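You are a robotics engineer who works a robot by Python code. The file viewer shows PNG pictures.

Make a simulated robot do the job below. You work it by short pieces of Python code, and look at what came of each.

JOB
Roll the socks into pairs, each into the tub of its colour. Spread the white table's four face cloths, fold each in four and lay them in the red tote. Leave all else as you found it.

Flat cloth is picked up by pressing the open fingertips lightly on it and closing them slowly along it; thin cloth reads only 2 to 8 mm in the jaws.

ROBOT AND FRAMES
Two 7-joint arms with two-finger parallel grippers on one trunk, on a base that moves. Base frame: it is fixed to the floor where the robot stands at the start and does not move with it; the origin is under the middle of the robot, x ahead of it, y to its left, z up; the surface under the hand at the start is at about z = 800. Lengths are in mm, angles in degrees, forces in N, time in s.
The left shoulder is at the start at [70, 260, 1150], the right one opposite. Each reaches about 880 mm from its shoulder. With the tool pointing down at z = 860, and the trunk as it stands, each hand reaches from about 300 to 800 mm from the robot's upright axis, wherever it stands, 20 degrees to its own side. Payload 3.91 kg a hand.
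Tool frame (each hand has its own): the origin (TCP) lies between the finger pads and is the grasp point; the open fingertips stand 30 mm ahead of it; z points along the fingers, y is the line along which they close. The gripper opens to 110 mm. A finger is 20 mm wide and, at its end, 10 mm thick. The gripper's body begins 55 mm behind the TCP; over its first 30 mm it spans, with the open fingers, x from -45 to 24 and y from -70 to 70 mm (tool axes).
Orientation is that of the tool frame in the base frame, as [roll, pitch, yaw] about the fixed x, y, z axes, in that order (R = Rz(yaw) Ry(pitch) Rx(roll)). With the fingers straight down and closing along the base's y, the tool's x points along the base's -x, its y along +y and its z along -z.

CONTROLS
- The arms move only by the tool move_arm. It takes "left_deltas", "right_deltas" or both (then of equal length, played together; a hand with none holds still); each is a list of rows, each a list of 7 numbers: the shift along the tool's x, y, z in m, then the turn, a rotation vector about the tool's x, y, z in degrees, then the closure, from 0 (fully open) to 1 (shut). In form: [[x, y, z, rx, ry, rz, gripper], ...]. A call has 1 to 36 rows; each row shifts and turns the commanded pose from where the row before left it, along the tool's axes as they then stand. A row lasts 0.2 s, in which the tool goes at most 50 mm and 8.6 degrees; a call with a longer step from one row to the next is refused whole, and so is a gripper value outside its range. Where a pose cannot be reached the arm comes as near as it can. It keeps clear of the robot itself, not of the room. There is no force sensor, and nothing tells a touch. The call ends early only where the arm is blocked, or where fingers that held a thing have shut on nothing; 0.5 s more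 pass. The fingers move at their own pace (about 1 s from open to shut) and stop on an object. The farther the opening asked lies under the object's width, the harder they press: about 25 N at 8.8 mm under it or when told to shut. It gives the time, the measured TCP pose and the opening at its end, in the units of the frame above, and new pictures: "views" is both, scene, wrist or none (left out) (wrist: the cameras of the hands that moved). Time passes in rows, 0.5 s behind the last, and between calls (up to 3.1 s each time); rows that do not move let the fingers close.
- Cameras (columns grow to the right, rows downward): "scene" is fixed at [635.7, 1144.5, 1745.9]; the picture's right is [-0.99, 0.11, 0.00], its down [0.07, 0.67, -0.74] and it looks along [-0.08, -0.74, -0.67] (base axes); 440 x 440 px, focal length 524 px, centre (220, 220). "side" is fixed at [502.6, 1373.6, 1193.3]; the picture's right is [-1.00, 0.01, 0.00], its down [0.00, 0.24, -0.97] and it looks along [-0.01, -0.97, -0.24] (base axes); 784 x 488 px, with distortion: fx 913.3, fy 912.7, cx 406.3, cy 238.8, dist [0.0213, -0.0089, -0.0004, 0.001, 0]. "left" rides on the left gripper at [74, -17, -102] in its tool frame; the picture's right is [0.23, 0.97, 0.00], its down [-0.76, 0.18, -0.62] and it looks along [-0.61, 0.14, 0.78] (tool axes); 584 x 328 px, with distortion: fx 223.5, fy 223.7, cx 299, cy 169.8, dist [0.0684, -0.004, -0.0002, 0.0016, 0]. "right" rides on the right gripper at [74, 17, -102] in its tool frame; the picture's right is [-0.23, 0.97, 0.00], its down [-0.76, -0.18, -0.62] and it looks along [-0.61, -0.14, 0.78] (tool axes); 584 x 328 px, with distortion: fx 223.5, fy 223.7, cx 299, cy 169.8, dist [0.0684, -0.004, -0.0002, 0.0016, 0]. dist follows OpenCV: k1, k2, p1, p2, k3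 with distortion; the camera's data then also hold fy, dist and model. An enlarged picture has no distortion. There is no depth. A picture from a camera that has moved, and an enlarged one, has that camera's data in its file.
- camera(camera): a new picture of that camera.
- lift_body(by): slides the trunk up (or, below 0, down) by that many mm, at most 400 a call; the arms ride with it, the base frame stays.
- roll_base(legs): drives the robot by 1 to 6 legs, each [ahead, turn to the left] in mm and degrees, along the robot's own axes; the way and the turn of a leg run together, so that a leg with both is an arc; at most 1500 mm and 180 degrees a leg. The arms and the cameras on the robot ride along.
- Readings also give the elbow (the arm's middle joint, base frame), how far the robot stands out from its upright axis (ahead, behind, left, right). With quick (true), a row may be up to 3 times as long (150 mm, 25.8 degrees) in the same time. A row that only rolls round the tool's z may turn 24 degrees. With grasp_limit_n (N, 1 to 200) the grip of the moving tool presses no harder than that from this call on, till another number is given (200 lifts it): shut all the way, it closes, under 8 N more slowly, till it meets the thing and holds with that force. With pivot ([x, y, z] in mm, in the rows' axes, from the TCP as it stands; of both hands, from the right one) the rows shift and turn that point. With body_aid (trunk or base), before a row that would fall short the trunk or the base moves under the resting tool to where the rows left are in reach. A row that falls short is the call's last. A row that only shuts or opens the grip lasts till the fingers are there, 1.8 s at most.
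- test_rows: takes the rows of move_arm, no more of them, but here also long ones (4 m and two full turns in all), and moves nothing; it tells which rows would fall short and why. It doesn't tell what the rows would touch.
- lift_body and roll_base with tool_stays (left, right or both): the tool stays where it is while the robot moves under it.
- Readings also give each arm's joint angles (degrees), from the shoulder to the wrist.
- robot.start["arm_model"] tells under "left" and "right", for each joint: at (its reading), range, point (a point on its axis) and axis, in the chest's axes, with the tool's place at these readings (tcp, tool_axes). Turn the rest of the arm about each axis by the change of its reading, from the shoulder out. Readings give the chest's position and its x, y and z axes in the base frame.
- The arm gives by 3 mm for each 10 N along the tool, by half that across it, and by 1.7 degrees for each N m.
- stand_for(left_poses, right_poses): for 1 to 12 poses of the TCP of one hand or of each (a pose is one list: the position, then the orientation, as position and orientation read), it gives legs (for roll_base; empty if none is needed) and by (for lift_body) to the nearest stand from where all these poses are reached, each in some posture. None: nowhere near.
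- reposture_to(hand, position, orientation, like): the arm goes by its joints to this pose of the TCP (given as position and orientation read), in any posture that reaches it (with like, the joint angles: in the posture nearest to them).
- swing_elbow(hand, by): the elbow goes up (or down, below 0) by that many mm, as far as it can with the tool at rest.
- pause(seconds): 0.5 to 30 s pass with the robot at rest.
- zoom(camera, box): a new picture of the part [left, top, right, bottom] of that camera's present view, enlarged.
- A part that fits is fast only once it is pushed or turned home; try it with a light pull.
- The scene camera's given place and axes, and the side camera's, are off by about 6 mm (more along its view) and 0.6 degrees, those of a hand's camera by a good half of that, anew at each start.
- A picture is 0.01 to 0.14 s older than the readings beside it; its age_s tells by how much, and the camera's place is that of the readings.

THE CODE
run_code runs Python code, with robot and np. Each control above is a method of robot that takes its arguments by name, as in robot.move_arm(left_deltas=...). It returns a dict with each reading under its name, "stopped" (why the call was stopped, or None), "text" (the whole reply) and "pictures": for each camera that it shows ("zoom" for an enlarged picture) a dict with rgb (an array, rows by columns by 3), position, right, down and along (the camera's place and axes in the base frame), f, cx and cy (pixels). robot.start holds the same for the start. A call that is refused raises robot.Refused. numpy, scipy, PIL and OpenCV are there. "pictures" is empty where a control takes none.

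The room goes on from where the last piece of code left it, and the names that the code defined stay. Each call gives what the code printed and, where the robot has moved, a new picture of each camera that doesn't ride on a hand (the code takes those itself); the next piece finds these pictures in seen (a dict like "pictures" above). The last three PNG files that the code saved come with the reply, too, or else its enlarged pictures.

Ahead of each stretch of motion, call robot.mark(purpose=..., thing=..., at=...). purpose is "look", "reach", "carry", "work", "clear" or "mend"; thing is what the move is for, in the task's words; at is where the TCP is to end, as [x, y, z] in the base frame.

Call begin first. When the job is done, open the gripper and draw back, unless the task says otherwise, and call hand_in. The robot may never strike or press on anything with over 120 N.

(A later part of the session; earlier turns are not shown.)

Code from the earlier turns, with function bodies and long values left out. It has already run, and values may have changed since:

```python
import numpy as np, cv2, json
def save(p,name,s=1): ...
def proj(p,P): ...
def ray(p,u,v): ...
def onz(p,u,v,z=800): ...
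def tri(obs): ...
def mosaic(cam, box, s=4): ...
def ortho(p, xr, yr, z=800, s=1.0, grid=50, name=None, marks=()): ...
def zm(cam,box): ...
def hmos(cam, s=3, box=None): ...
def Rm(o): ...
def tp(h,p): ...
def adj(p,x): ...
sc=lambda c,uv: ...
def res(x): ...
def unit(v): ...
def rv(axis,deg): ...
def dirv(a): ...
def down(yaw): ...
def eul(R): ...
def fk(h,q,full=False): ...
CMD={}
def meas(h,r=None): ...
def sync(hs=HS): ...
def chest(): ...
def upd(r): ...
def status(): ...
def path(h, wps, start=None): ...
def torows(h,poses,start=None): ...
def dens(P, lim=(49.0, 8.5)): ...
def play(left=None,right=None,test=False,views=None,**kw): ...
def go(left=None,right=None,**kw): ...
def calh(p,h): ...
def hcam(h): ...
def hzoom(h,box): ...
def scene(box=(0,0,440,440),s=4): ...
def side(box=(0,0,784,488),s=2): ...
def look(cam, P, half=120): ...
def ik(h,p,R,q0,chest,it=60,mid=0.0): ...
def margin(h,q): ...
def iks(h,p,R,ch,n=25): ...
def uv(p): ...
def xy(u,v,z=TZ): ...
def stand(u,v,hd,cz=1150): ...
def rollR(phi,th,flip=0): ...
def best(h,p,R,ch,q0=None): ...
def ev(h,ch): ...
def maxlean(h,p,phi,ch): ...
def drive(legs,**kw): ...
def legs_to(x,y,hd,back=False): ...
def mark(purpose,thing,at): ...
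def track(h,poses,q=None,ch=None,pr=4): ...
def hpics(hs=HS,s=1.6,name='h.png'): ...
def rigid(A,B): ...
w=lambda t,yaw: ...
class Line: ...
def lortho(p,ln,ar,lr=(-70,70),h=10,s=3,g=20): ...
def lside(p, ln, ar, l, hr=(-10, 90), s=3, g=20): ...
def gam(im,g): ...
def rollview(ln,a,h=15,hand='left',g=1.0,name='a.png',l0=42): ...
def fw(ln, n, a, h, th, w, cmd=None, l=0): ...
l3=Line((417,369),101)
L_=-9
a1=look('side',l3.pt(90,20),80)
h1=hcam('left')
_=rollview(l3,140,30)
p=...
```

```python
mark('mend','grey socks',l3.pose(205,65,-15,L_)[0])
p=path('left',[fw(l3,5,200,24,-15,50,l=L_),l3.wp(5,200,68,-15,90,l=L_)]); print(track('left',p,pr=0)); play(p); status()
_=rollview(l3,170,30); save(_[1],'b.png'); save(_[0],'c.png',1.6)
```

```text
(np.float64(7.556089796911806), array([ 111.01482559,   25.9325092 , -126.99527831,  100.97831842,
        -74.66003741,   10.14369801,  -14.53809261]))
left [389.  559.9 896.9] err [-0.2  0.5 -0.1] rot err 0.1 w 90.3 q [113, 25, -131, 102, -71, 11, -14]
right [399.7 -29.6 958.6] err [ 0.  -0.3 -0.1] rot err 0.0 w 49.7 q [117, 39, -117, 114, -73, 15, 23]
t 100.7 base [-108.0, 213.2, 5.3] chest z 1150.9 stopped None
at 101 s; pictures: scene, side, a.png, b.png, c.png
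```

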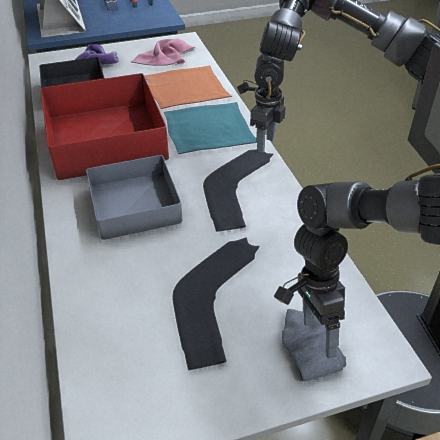

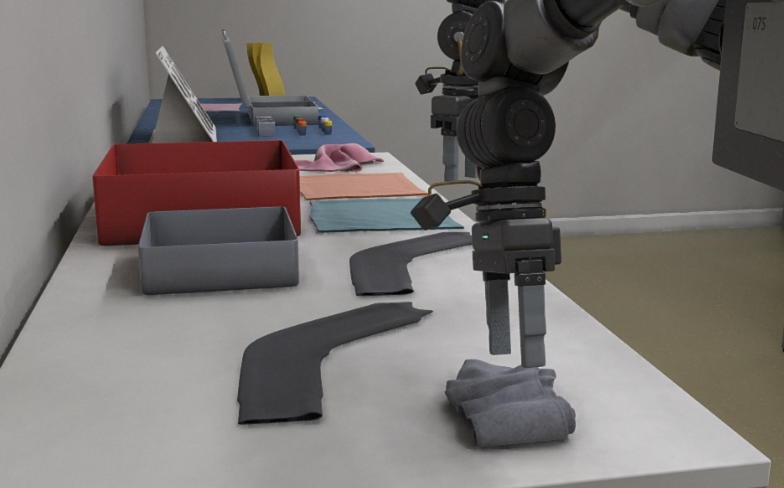

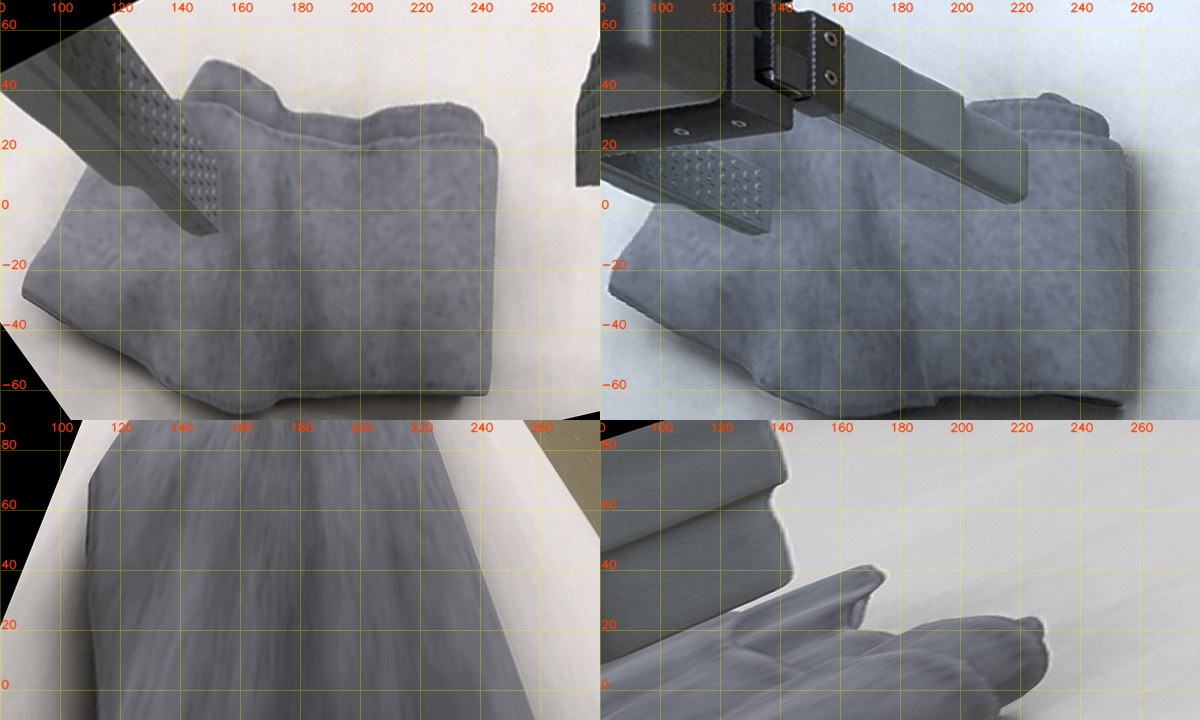

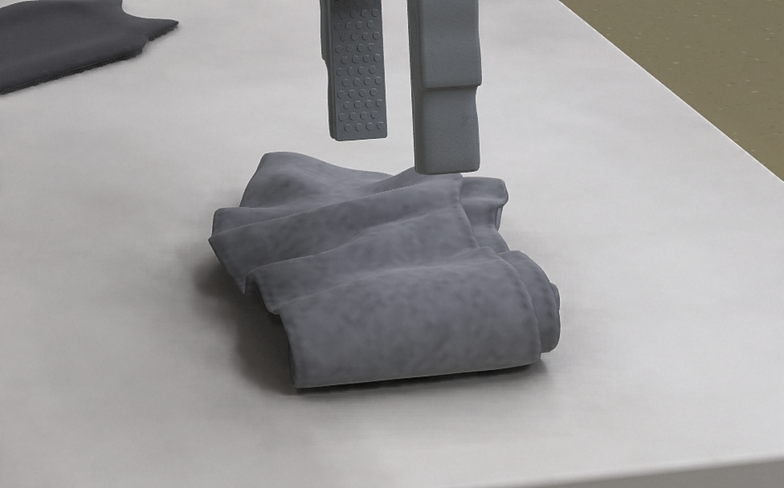

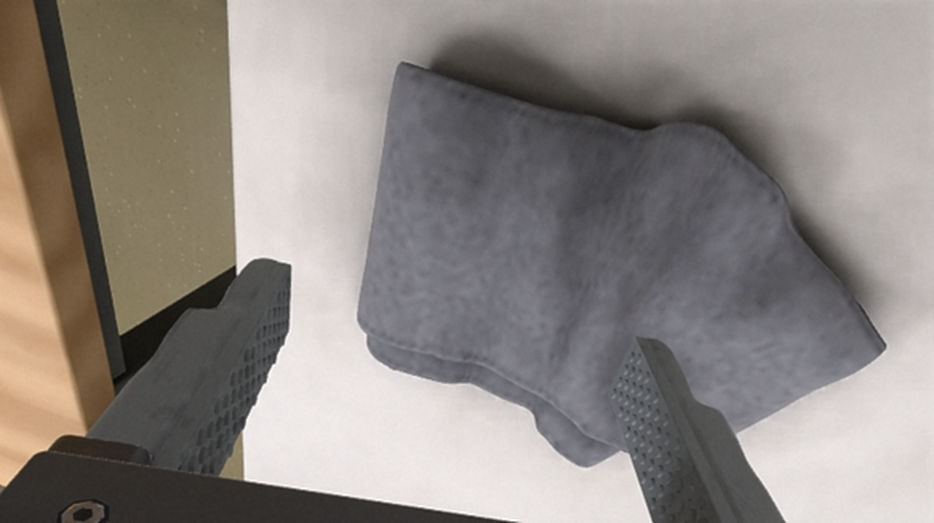

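```python
L_=-15
mark('mend','grey socks',fw(l3,1,231,15,-28,14,l=L_)[1])
p=path('left',[fw(l3,3,235,55,-7,68,l=L_),fw(l3,4,235,17,-7,68,l=L_),fw(l3,4,233,16,-13,38,l=L_),fw(l3,4,231,15,-28,14,0,l=L_),(1,None,None,None)]); print(track('left',p,pr=0))
play(p); status()
save(hzoom('left',[110,0,490,213]),'h.png',1.6); save(look('side',l3.pt(190,20),80),'a.png');save(look('scene',l3.pt(180,20),100),'b.png',1.5)
```

```text
(np.float64(4.947196630846932), array([ 102.89412512,   17.57574304, -132.71142317,   93.16736142,
        -78.42980895,    4.69621428,  -13.12722022]))
left [392.3 575.8 844.6] err [ 0.8 -2.9  6.4] rot err 0.4 w 12.2 q [104, 17, -133, 94, -78, 5, -13]
right [398.6 -30.6 958.7] err [-1.1 -1.3  0. ] rot err 0.1 w 49.7 q [117, 39, -117, 114, -73, 15, 23]
t 104.2 base [-108.0, 213.2, 5.3] chest z 1150.9 stopped None
at 104 s; pictures: scene, side, h.png, a.png, b.png
```

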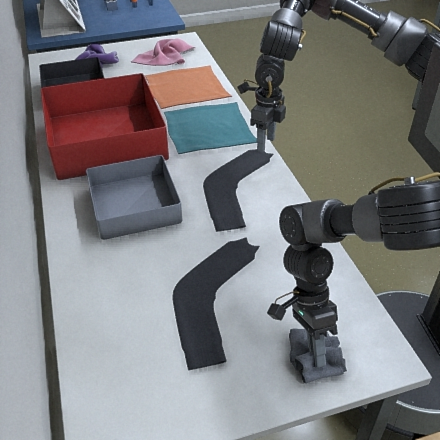

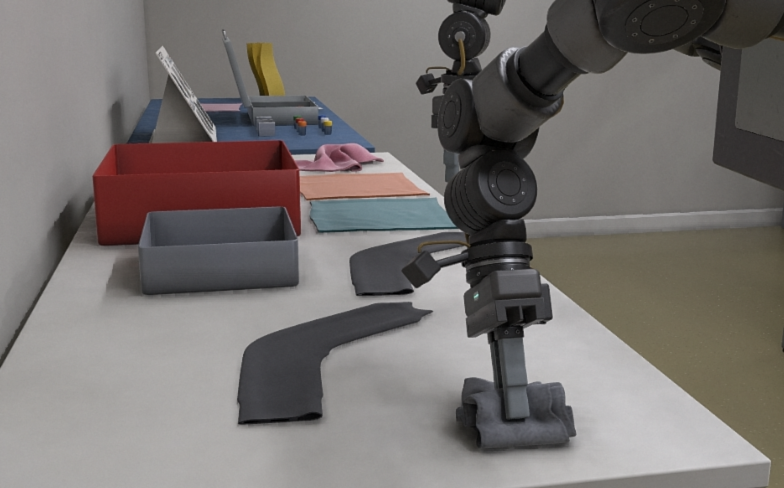

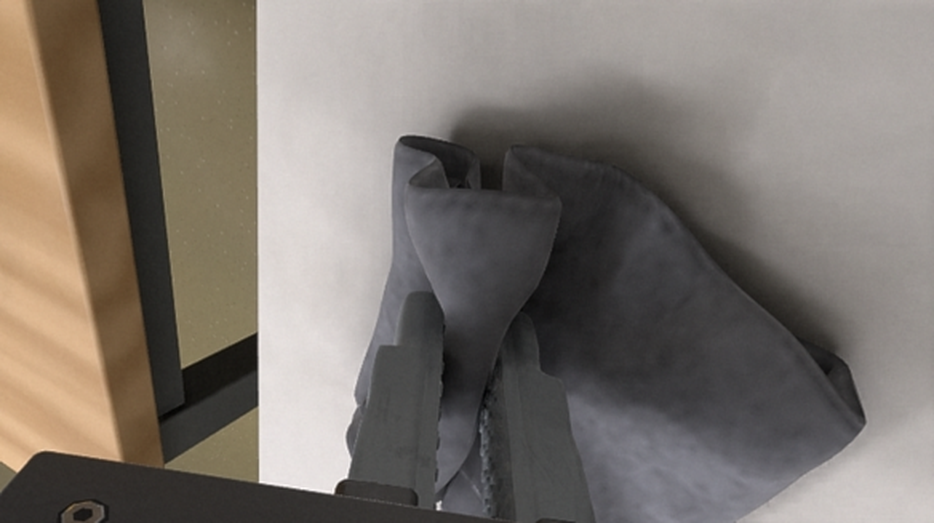

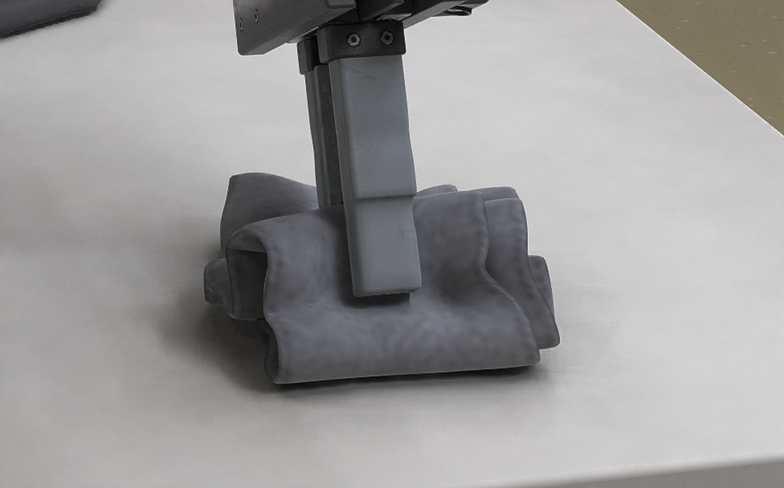

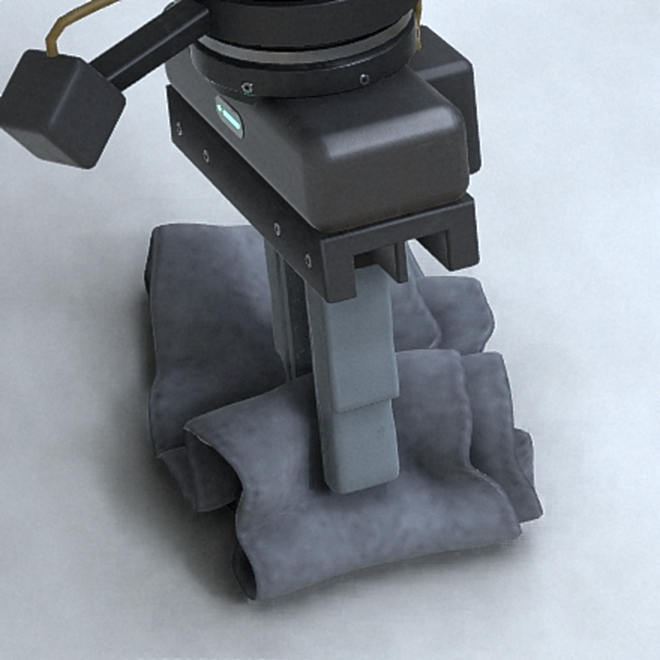

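```python
L_=-10
mark('work','grey socks',l3.pose(90,58,48,L_)[0])
p=path('left',[l3.wp(4,207,55,0,l=-14),l3.wp(4,145,74,28,l=L_),l3.wp(4,90,58,48,l=L_)]); print(track('left',p,pr=0))
play(p); status()
save(hzoom('left',[80,0,490,230]),'h.png',1.6); save(look('side',l3.pt(120,30),90),'a.png');save(look('scene',l3.pt(120,30),110),'b.png',1.5)
```

```text
(np.float64(9.20936601897803), array([ 81.52911688,  54.15863457, -95.19694623, 100.069912  ,
       -40.0081279 ,  22.28164869, -32.87761075]))
left [405.7 481.9 878.2] err [0.3 0.8 0.1] rot err 0.3 w 10.5 q [91, 53, -112, 101, -29, 24, -29]
right [399.7 -29.6 958.3] err [ 0.  -0.3 -0.4] rot err 0.1 w 49.7 q [117, 39, -117, 114, -73, 15, 23]
t 107.3 base [-108.0, 213.2, 5.3] chest z 1152.6 stopped None
at 107 s; pictures: scene, side, h.png, a.png, b.png
```

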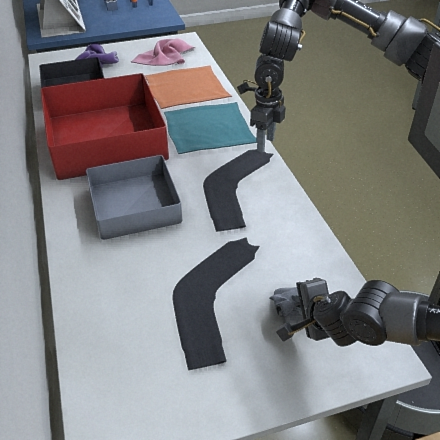

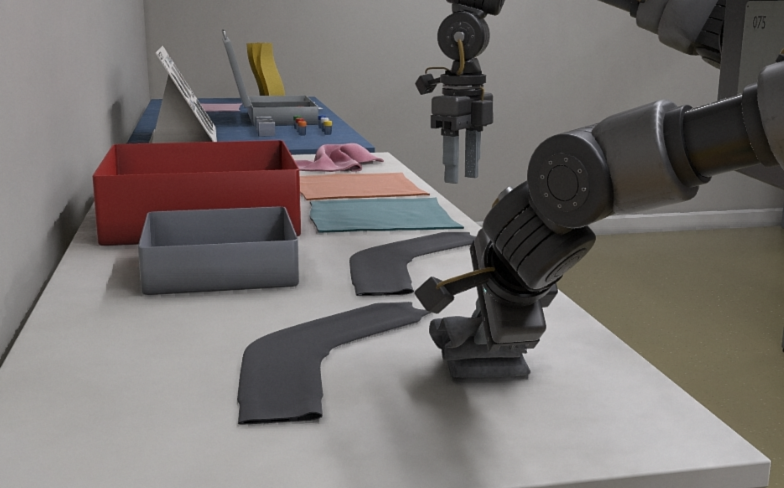

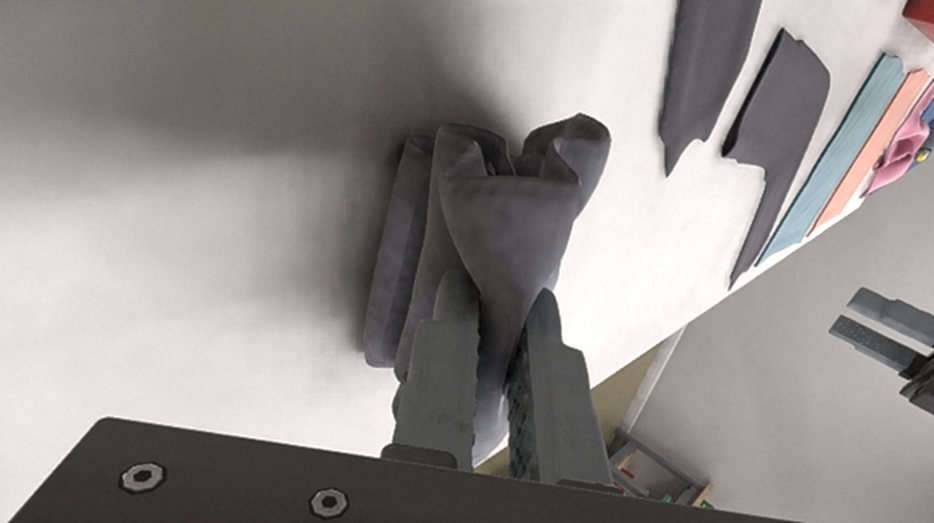

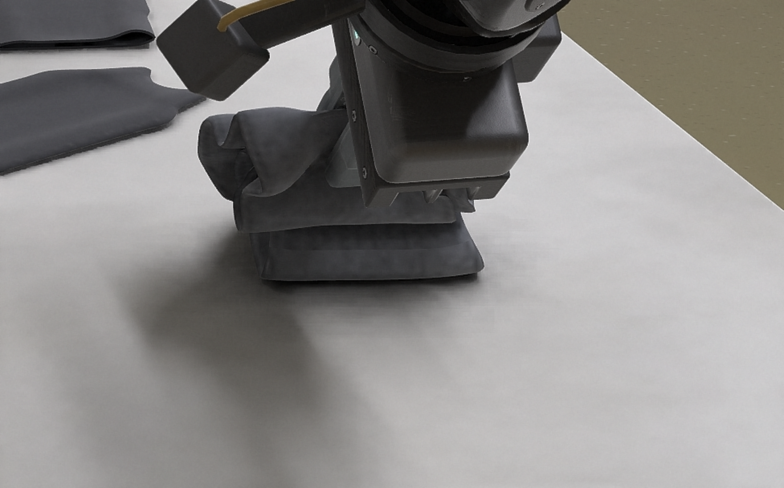

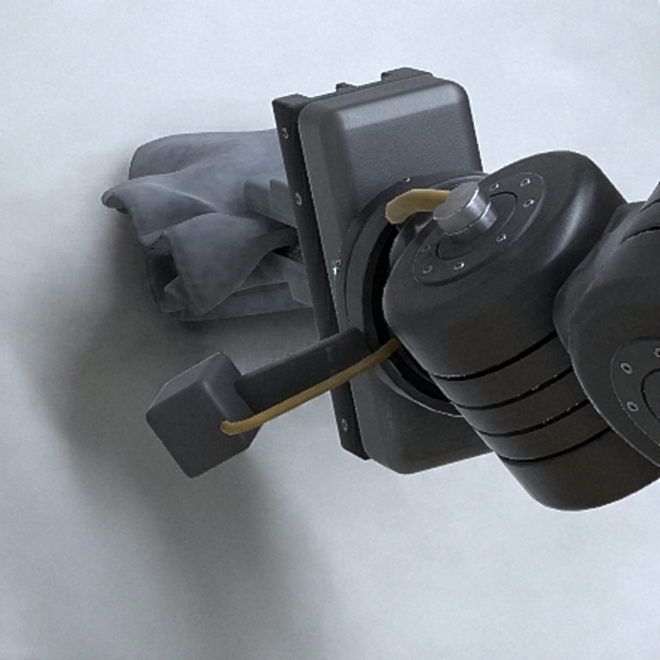

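```python
sd=look('side',l3.pt(85,25,-15),50); hz=hzoom('left',[200,30,400,142])
save(gam(sd['rgb'],0.6),'a.png',1.4); save(gam(hz['rgb'],0.6),'b.png',1.8)
print(l3.loc(onz(sd,392,400,801)))
rz=hcam('right'); save(rz,'c.png',1.5)
```

```text
[108.18809923   1.         -21.45799314]
at 107 s; pictures: a.png, b.png, c.png
```

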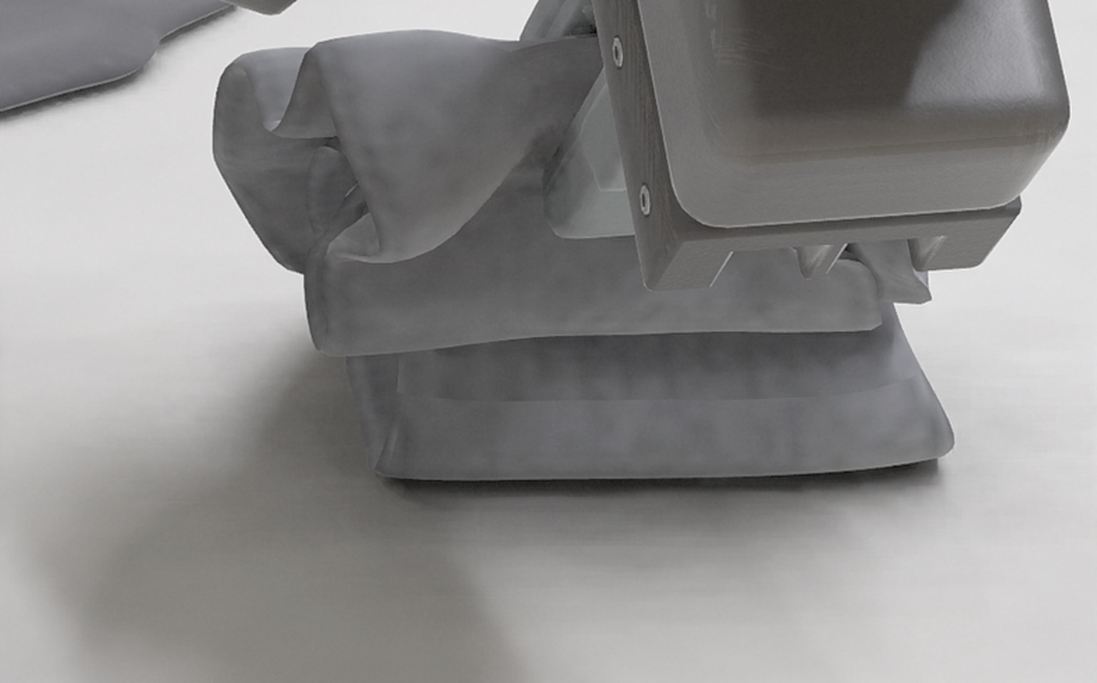

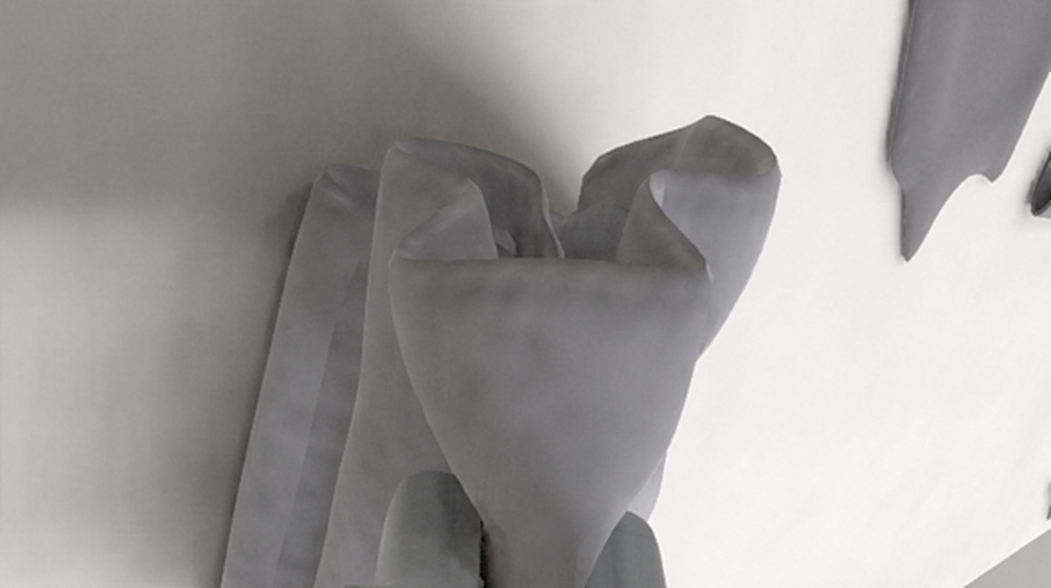

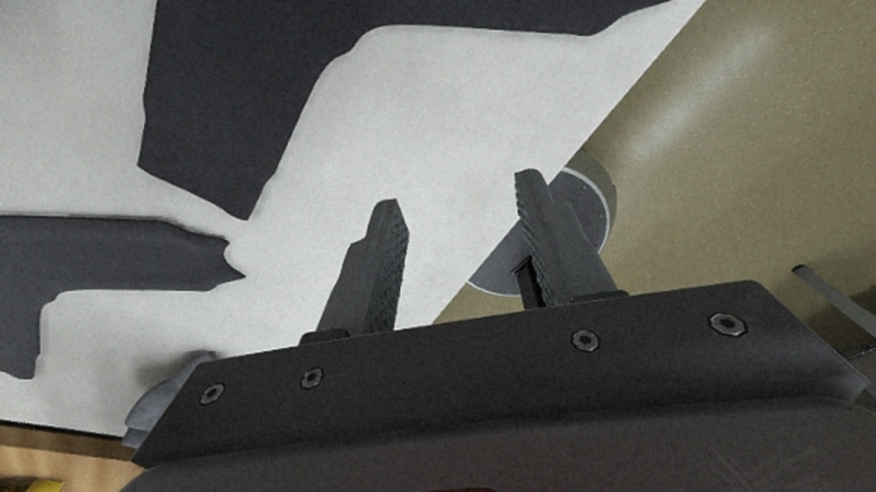

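```python
mark('work','grey socks',l3.pose(128,38,62,L_)[0])
p=path('left',[l3.wp(3,98,44,58,l=L_),l3.wp(4,128,38,62,l=L_)]); print(track('left',p,pr=0))
play(p); status()
save(gam(hzoom('left',[80,0,490,230])['rgb'],.7),'h.png',1.6); save(gam(look('side',l3.pt(120,30),70)['rgb'],.7),'a.png');save(look('scene',l3.pt(120,30),90),'b.png',1.5)
```

```text
(np.float64(38.909615428300796), array([ 72.35889575,  59.16998708, -95.74064317,  92.53848733,
       -26.24011915,  37.20257976, -40.28164697]))
left [397.5 522.8 852.3] err [0.2 0.2 0.2] rot err 0.1 w 10.5 q [80, 58, -109, 93, -16, 38, -36]
right [399.6 -29.6 958.5] err [-0.1 -0.3 -0.2] rot err 0.0 w 49.7 q [117, 39, -117, 114, -73, 15, 23]
t 109.1 base [-108.0, 213.2, 5.3] chest z 1152.6 stopped None
at 109 s; pictures: scene, side, h.png, a.png, b.png
```

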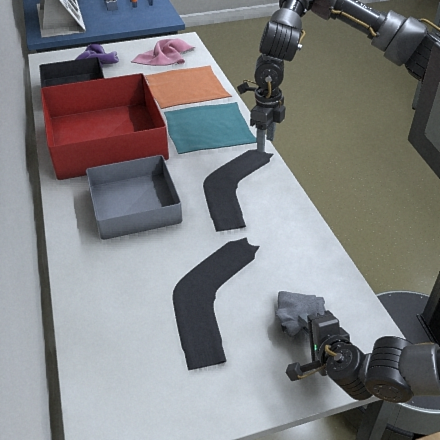

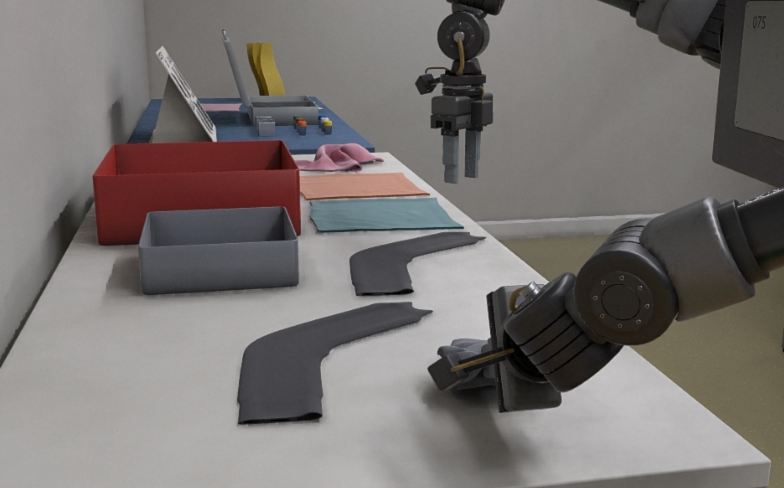

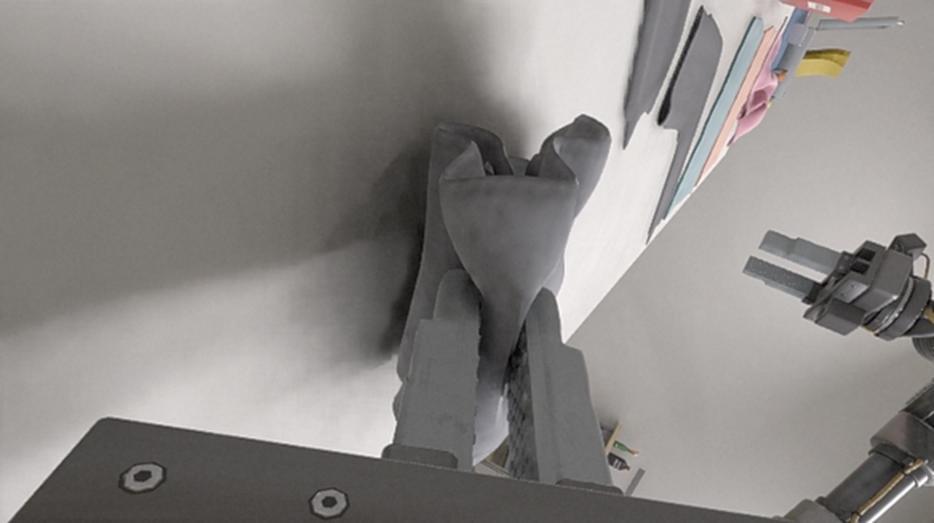

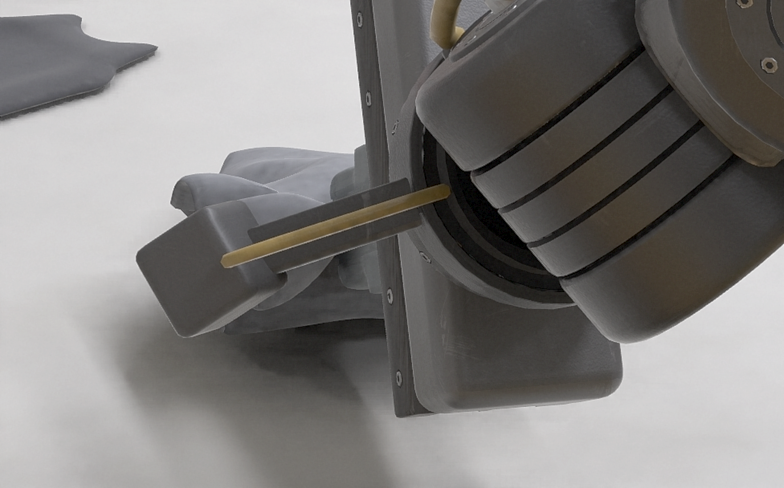

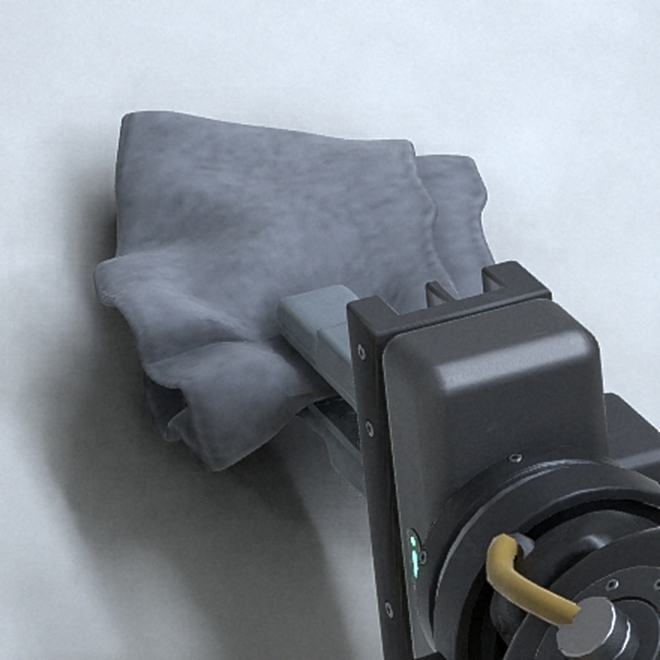

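```python
mark('clear','grey socks',l3.pose(125,85,0,L_)[0])
p=path('left',[fw(l3,2,133,27,60,11,0,l=L_),fw(l3,5,134,22,60,62,l=L_),fw(l3,4,190,34,58,66,l=L_),l3.wp(4,175,98,30,85,l=L_),l3.wp(4,125,85,0,105,l=L_)]); print(track('left',p,pr=0))
play(p); status()
_=rollview(l3,130,30); save(_[1],'b.png'); save(_[0],'c.png',1.6)
```

```text
(np.float64(8.894099713649581), array([ 105.59723521,   30.31919049, -110.62423142,  100.89933268,
        -75.10590029,   10.82332455,  -14.38735682]))
left [403.4 493.6 915.7] err [ 0.4 -0.   0.7] rot err 0.3 w 105.3 q [111, 28, -120, 102, -67, 14, -12]
right [399.8 -30.  958.3] err [ 0.1 -0.7 -0.4] rot err 0.0 w 49.7 q [117, 39, -117, 114, -73, 15, 22]
t 113.7 base [-108.0, 213.2, 5.3] chest z 1149.9 stopped None
at 114 s; pictures: scene, side, a.png, b.png, c.png
```

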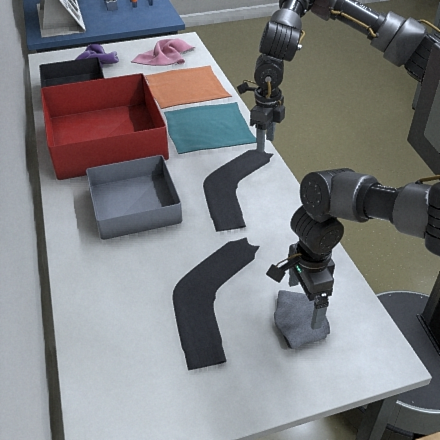

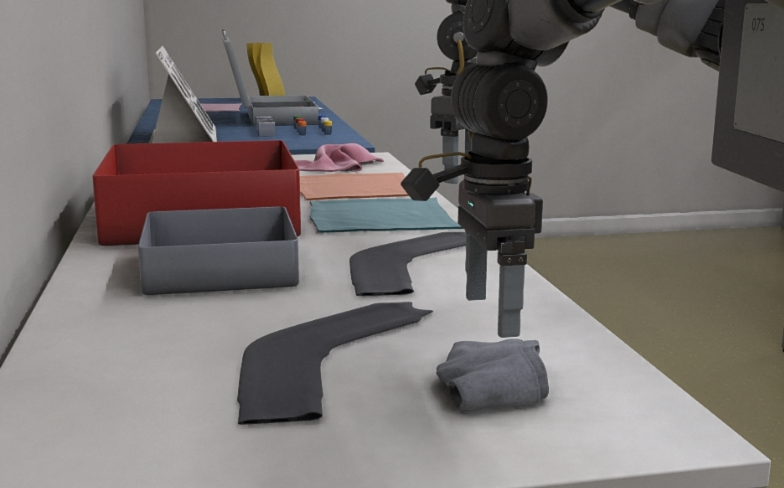

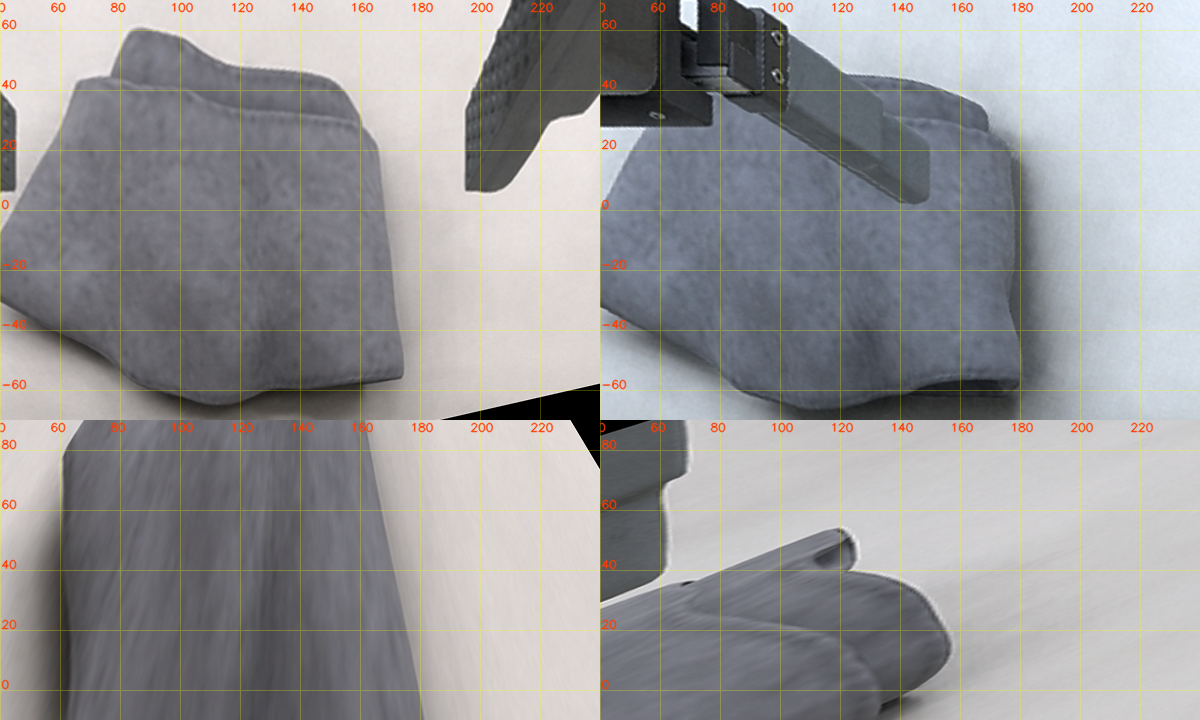

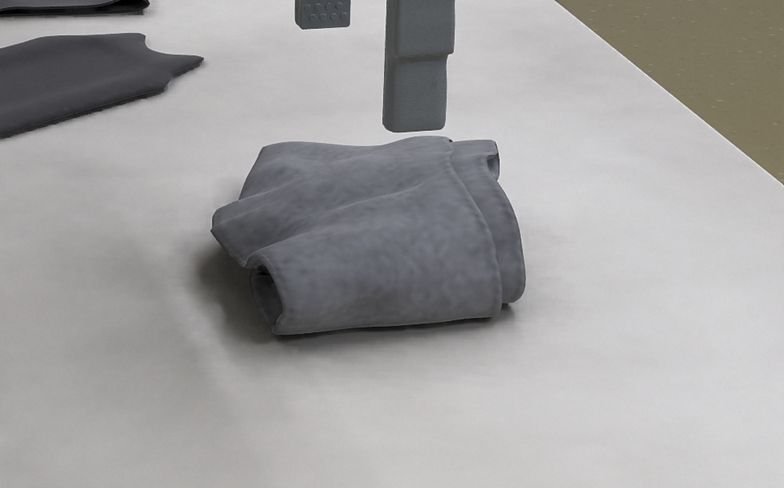

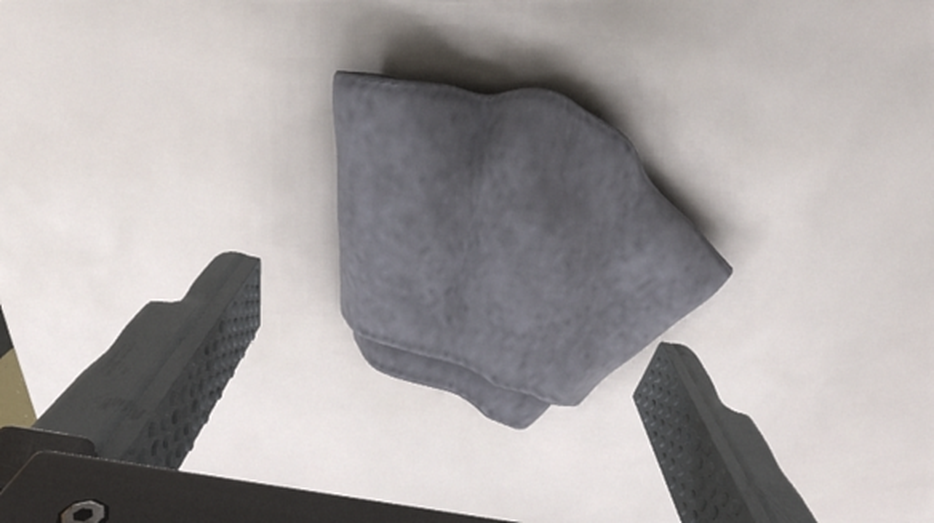

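```python
def bw(ln,n,a,h,th,w,cmd=None,l=0):
    # waypoint by the back fingertip's inner edge
    t=np.radians(th); return ln.wp(n,a+w/2*np.cos(t),h-w/2*np.sin(t),th,w if cmd is None else cmd,l)
L_=-12
mark('mend','grey socks',l3.pose(45,125,0,L_)[0])
p=path('left',[bw(l3,4,134,58,8,48,l=L_),bw(l3,3,134,20,10,48,l=L_),bw(l3,4,135,19,17,28,l=L_),bw(l3,4,136,18,28,12,0,l=L_),(1,None,None,None)]); print(track('left',p,pr=0))
play(p); status()
go([l3.wp(4,125,70,18,l=L_),l3.wp(6,45,125,0,l=L_)]); status()
save(gam(hcam('left')['rgb'],.7),'h.png',1.6); save(gam(look('side',l3.pt(80,60),100)['rgb'],.7),'a.png');save(look('scene',l3.pt(80,50),120),'b.png',1.5)
```

```text
(np.float64(17.447799091929753), array([ 86.5617407 ,  50.47118324, -99.37819356,  99.01890707,
       -55.44224841,  12.18456955, -33.96997733]))
left [398.9 524.9 842. ] err [-0.2  1.1  0.3] rot err 0.2 w 7.7 q [97, 49, -117, 100, -43, 15, -30]
right [399.6 -29.4 958.6] err [-0.1 -0.1 -0.1] rot err 0.0 w 49.7 q [117, 39, -117, 114, -73, 15, 23]
t 117.0 base [-108.0, 213.2, 5.3] chest z 1151.6 stopped None
left [420.3 414.7 955. ] err [ 0.1 -0.8  0. ] rot err 0.1 w 7.3 q [114, 18, -117, 97, -68, 20, -6]
right [399.8 -29.9 958.2] err [ 0.1 -0.6 -0.5] rot err 0.1 w 49.7 q [117, 39, -117, 114, -73, 15, 23]
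t 119.4 base [-108.0, 213.2, 5.3] chest z 1152.1 stopped None
at 120 s; pictures: scene, side, h.png, a.png, b.png
```

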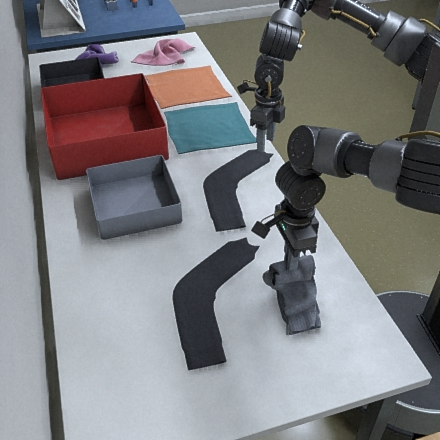

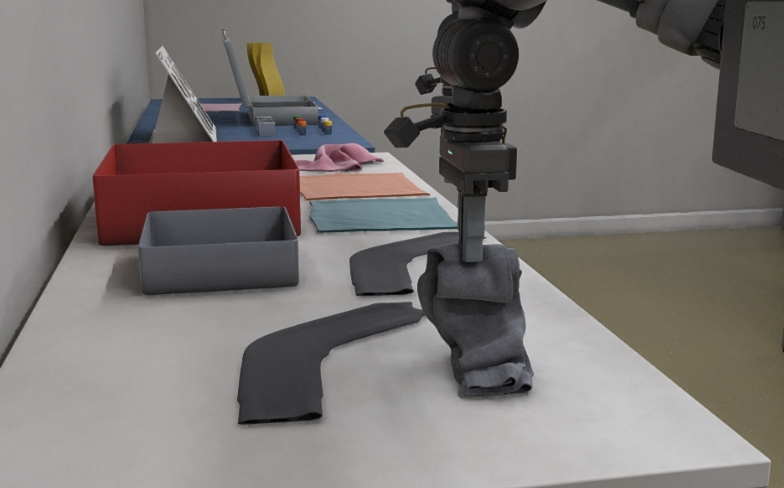

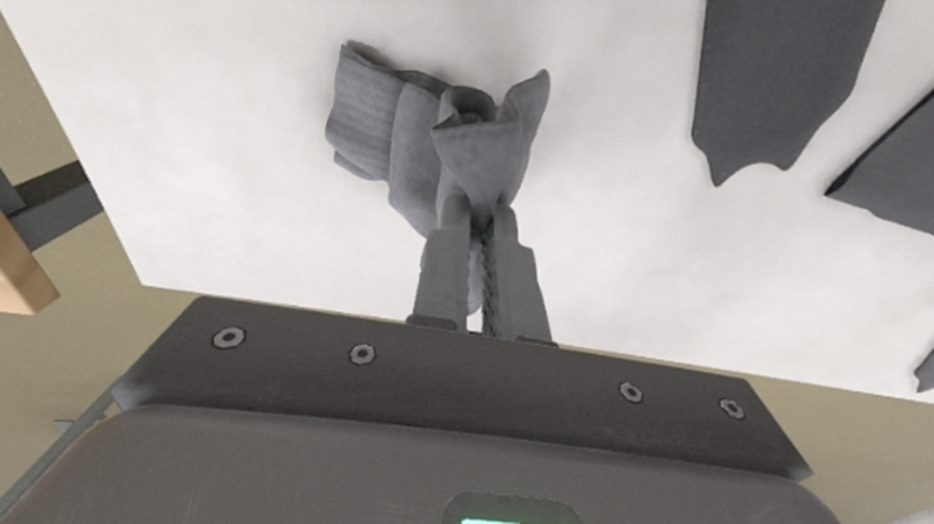

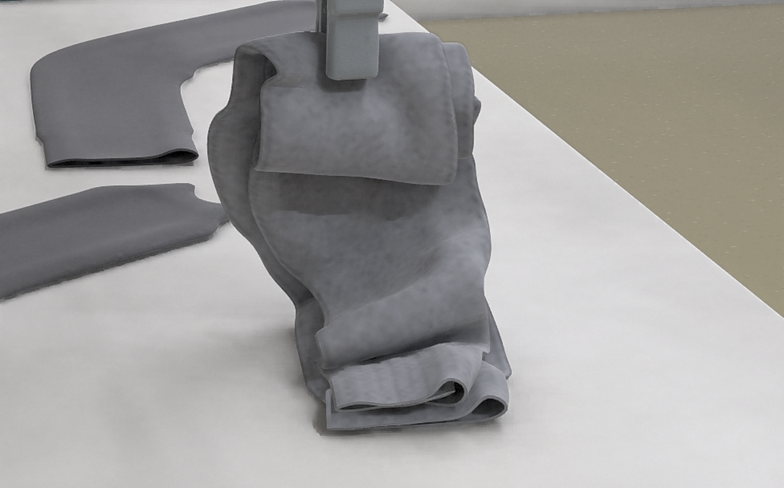

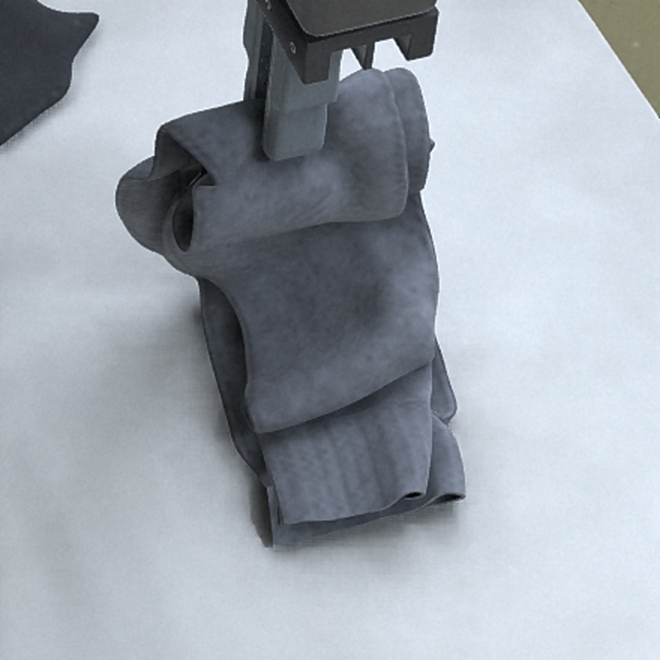

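```python
mark('work','grey socks',l3.pose(0,80,15,L_)[0])
p=path('left',[l3.wp(5,115,218,0,l=L_),l3.wp(5,60,145,0,l=L_),l3.wp(5,0,80,15,l=L_)]); print(track('left',p,pr=0))
play(p); status()
save(gam(hcam('left')['rgb'],.7),'h.png',1.6); save(gam(look('side',l3.pt(60,40),100)['rgb'],.7),'a.png');save(look('scene',l3.pt(70,30),120),'b.png',1.5)
```

```text
(np.float64(11.93041511565798), array([ 103.51806223,   23.80467322, -110.36100383,   98.29504711,
        -58.43867966,   12.39622622,   -7.24147542]))
left [427.8 379.5 909.5] err [0.5 0.6 0.5] rot err 0.2 w 7.3 q [106, 23, -115, 99, -54, 14, -6]
right [399.7 -29.4 958.6] err [ 0.  -0.1 -0.1] rot err 0.0 w 49.7 q [117, 39, -117, 114, -73, 15, 22]
t 123.3 base [-108.0, 213.2, 5.3] chest z 1150.7 stopped None
at 124 s; pictures: scene, side, h.png, a.png, b.png
```

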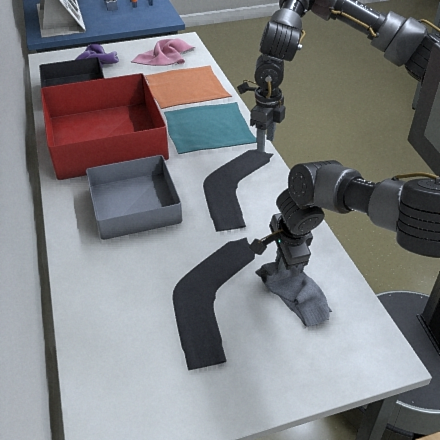

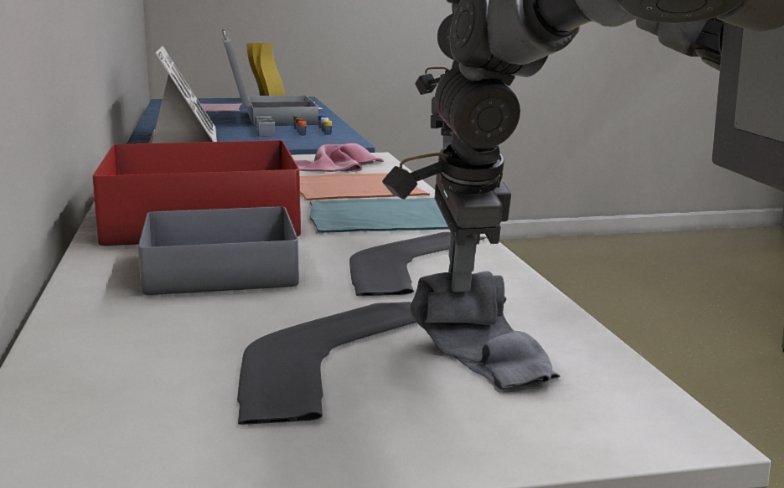

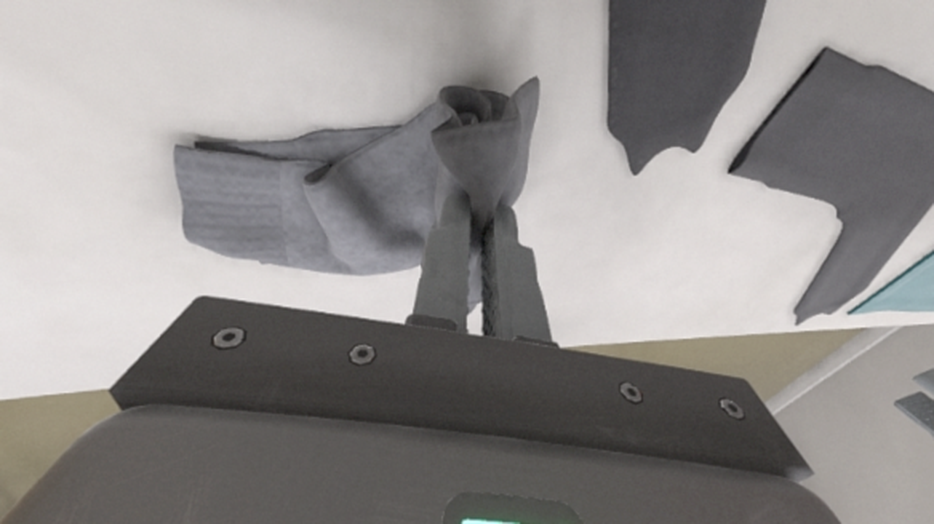

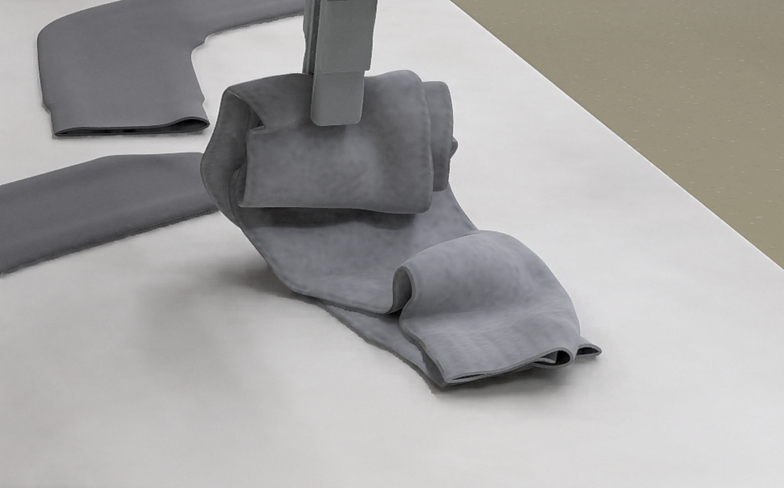

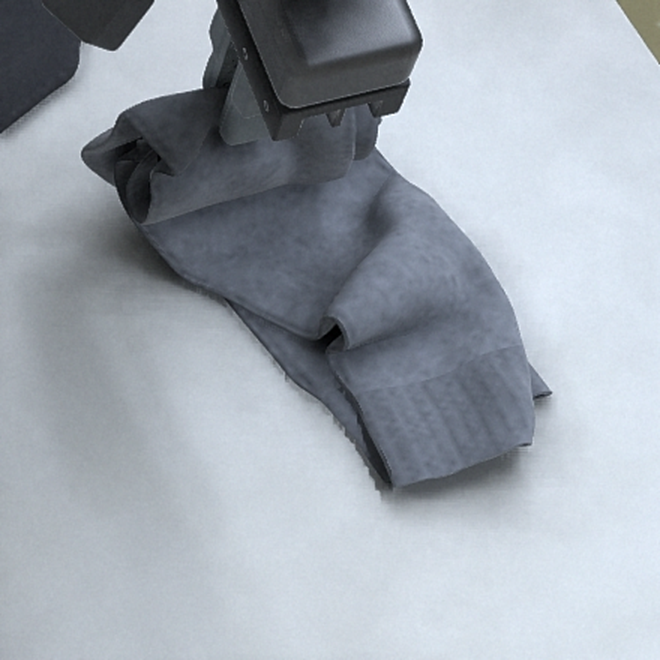

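```python
hz=hcam('left'); sc_=look('scene',l3.pt(70,30),130)
save(gam(np.hstack([lortho(hz,l3,(-50,180),(-80,100),h=5),lortho(sc_,l3,(-50,180),(-80,100),h=5)]),.8),'a.png')
```

```text
at 124 s; pictures: a.png
```

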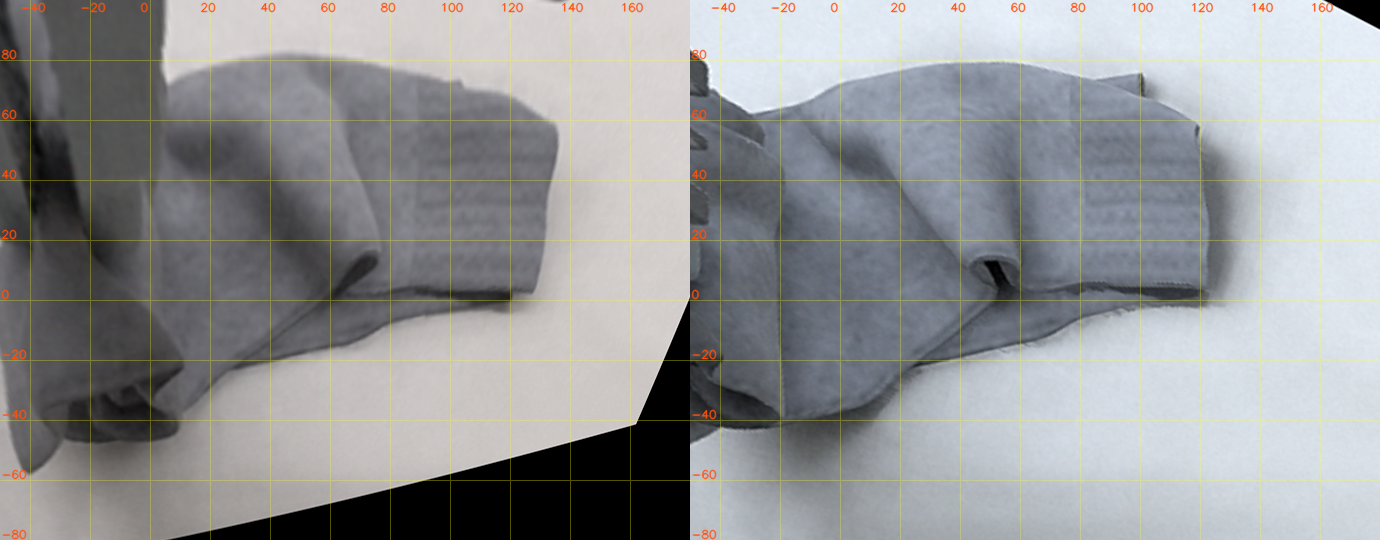

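```python
l4=Line(l3.pt(0,0,8)[:2],115)
mark('work','grey socks',l4.pose(-8,25,52)[0])
p=path('left',[l4.wp(4,-50,66,28,l=-6),l4.wp(3,-38,42,46,l=-2),l4.wp(3,-10,26,52),fw(l4,1,-8,23,52,8,0),fw(l4,4,-8,21,52,46),fw(l4,3,32,40,48,52),l4.wp(4,15,92,22,62),l4.wp(4,-22,75,-10,68)]); print(track('left',p,pr=0))
play(p); status()
_=rollview(l4,10,28); save(_[1],'b.png'); save(_[0],'c.png',1.6)
```

```text
(np.float64(7.917184417742163), array([ 106.32968504,    0.6993572 , -116.65581791,   82.93162326,
        -76.08281558,   21.23151498,    8.96929535]))
left [420.6 342.6 904.8] err [-0.  -0.2  0.3] rot err 0.1 w 68.2 q [108, 0, -119, 84, -73, 23, 10]
right [399.9 -30.3 958.2] err [ 0.2 -1.  -0.5] rot err 0.1 w 49.7 q [117, 39, -117, 114, -73, 15, 23]
t 129.2 base [-108.0, 213.2, 5.3] chest z 1151.0 stopped None
at 129 s; pictures: scene, side, a.png, b.png, c.png
```

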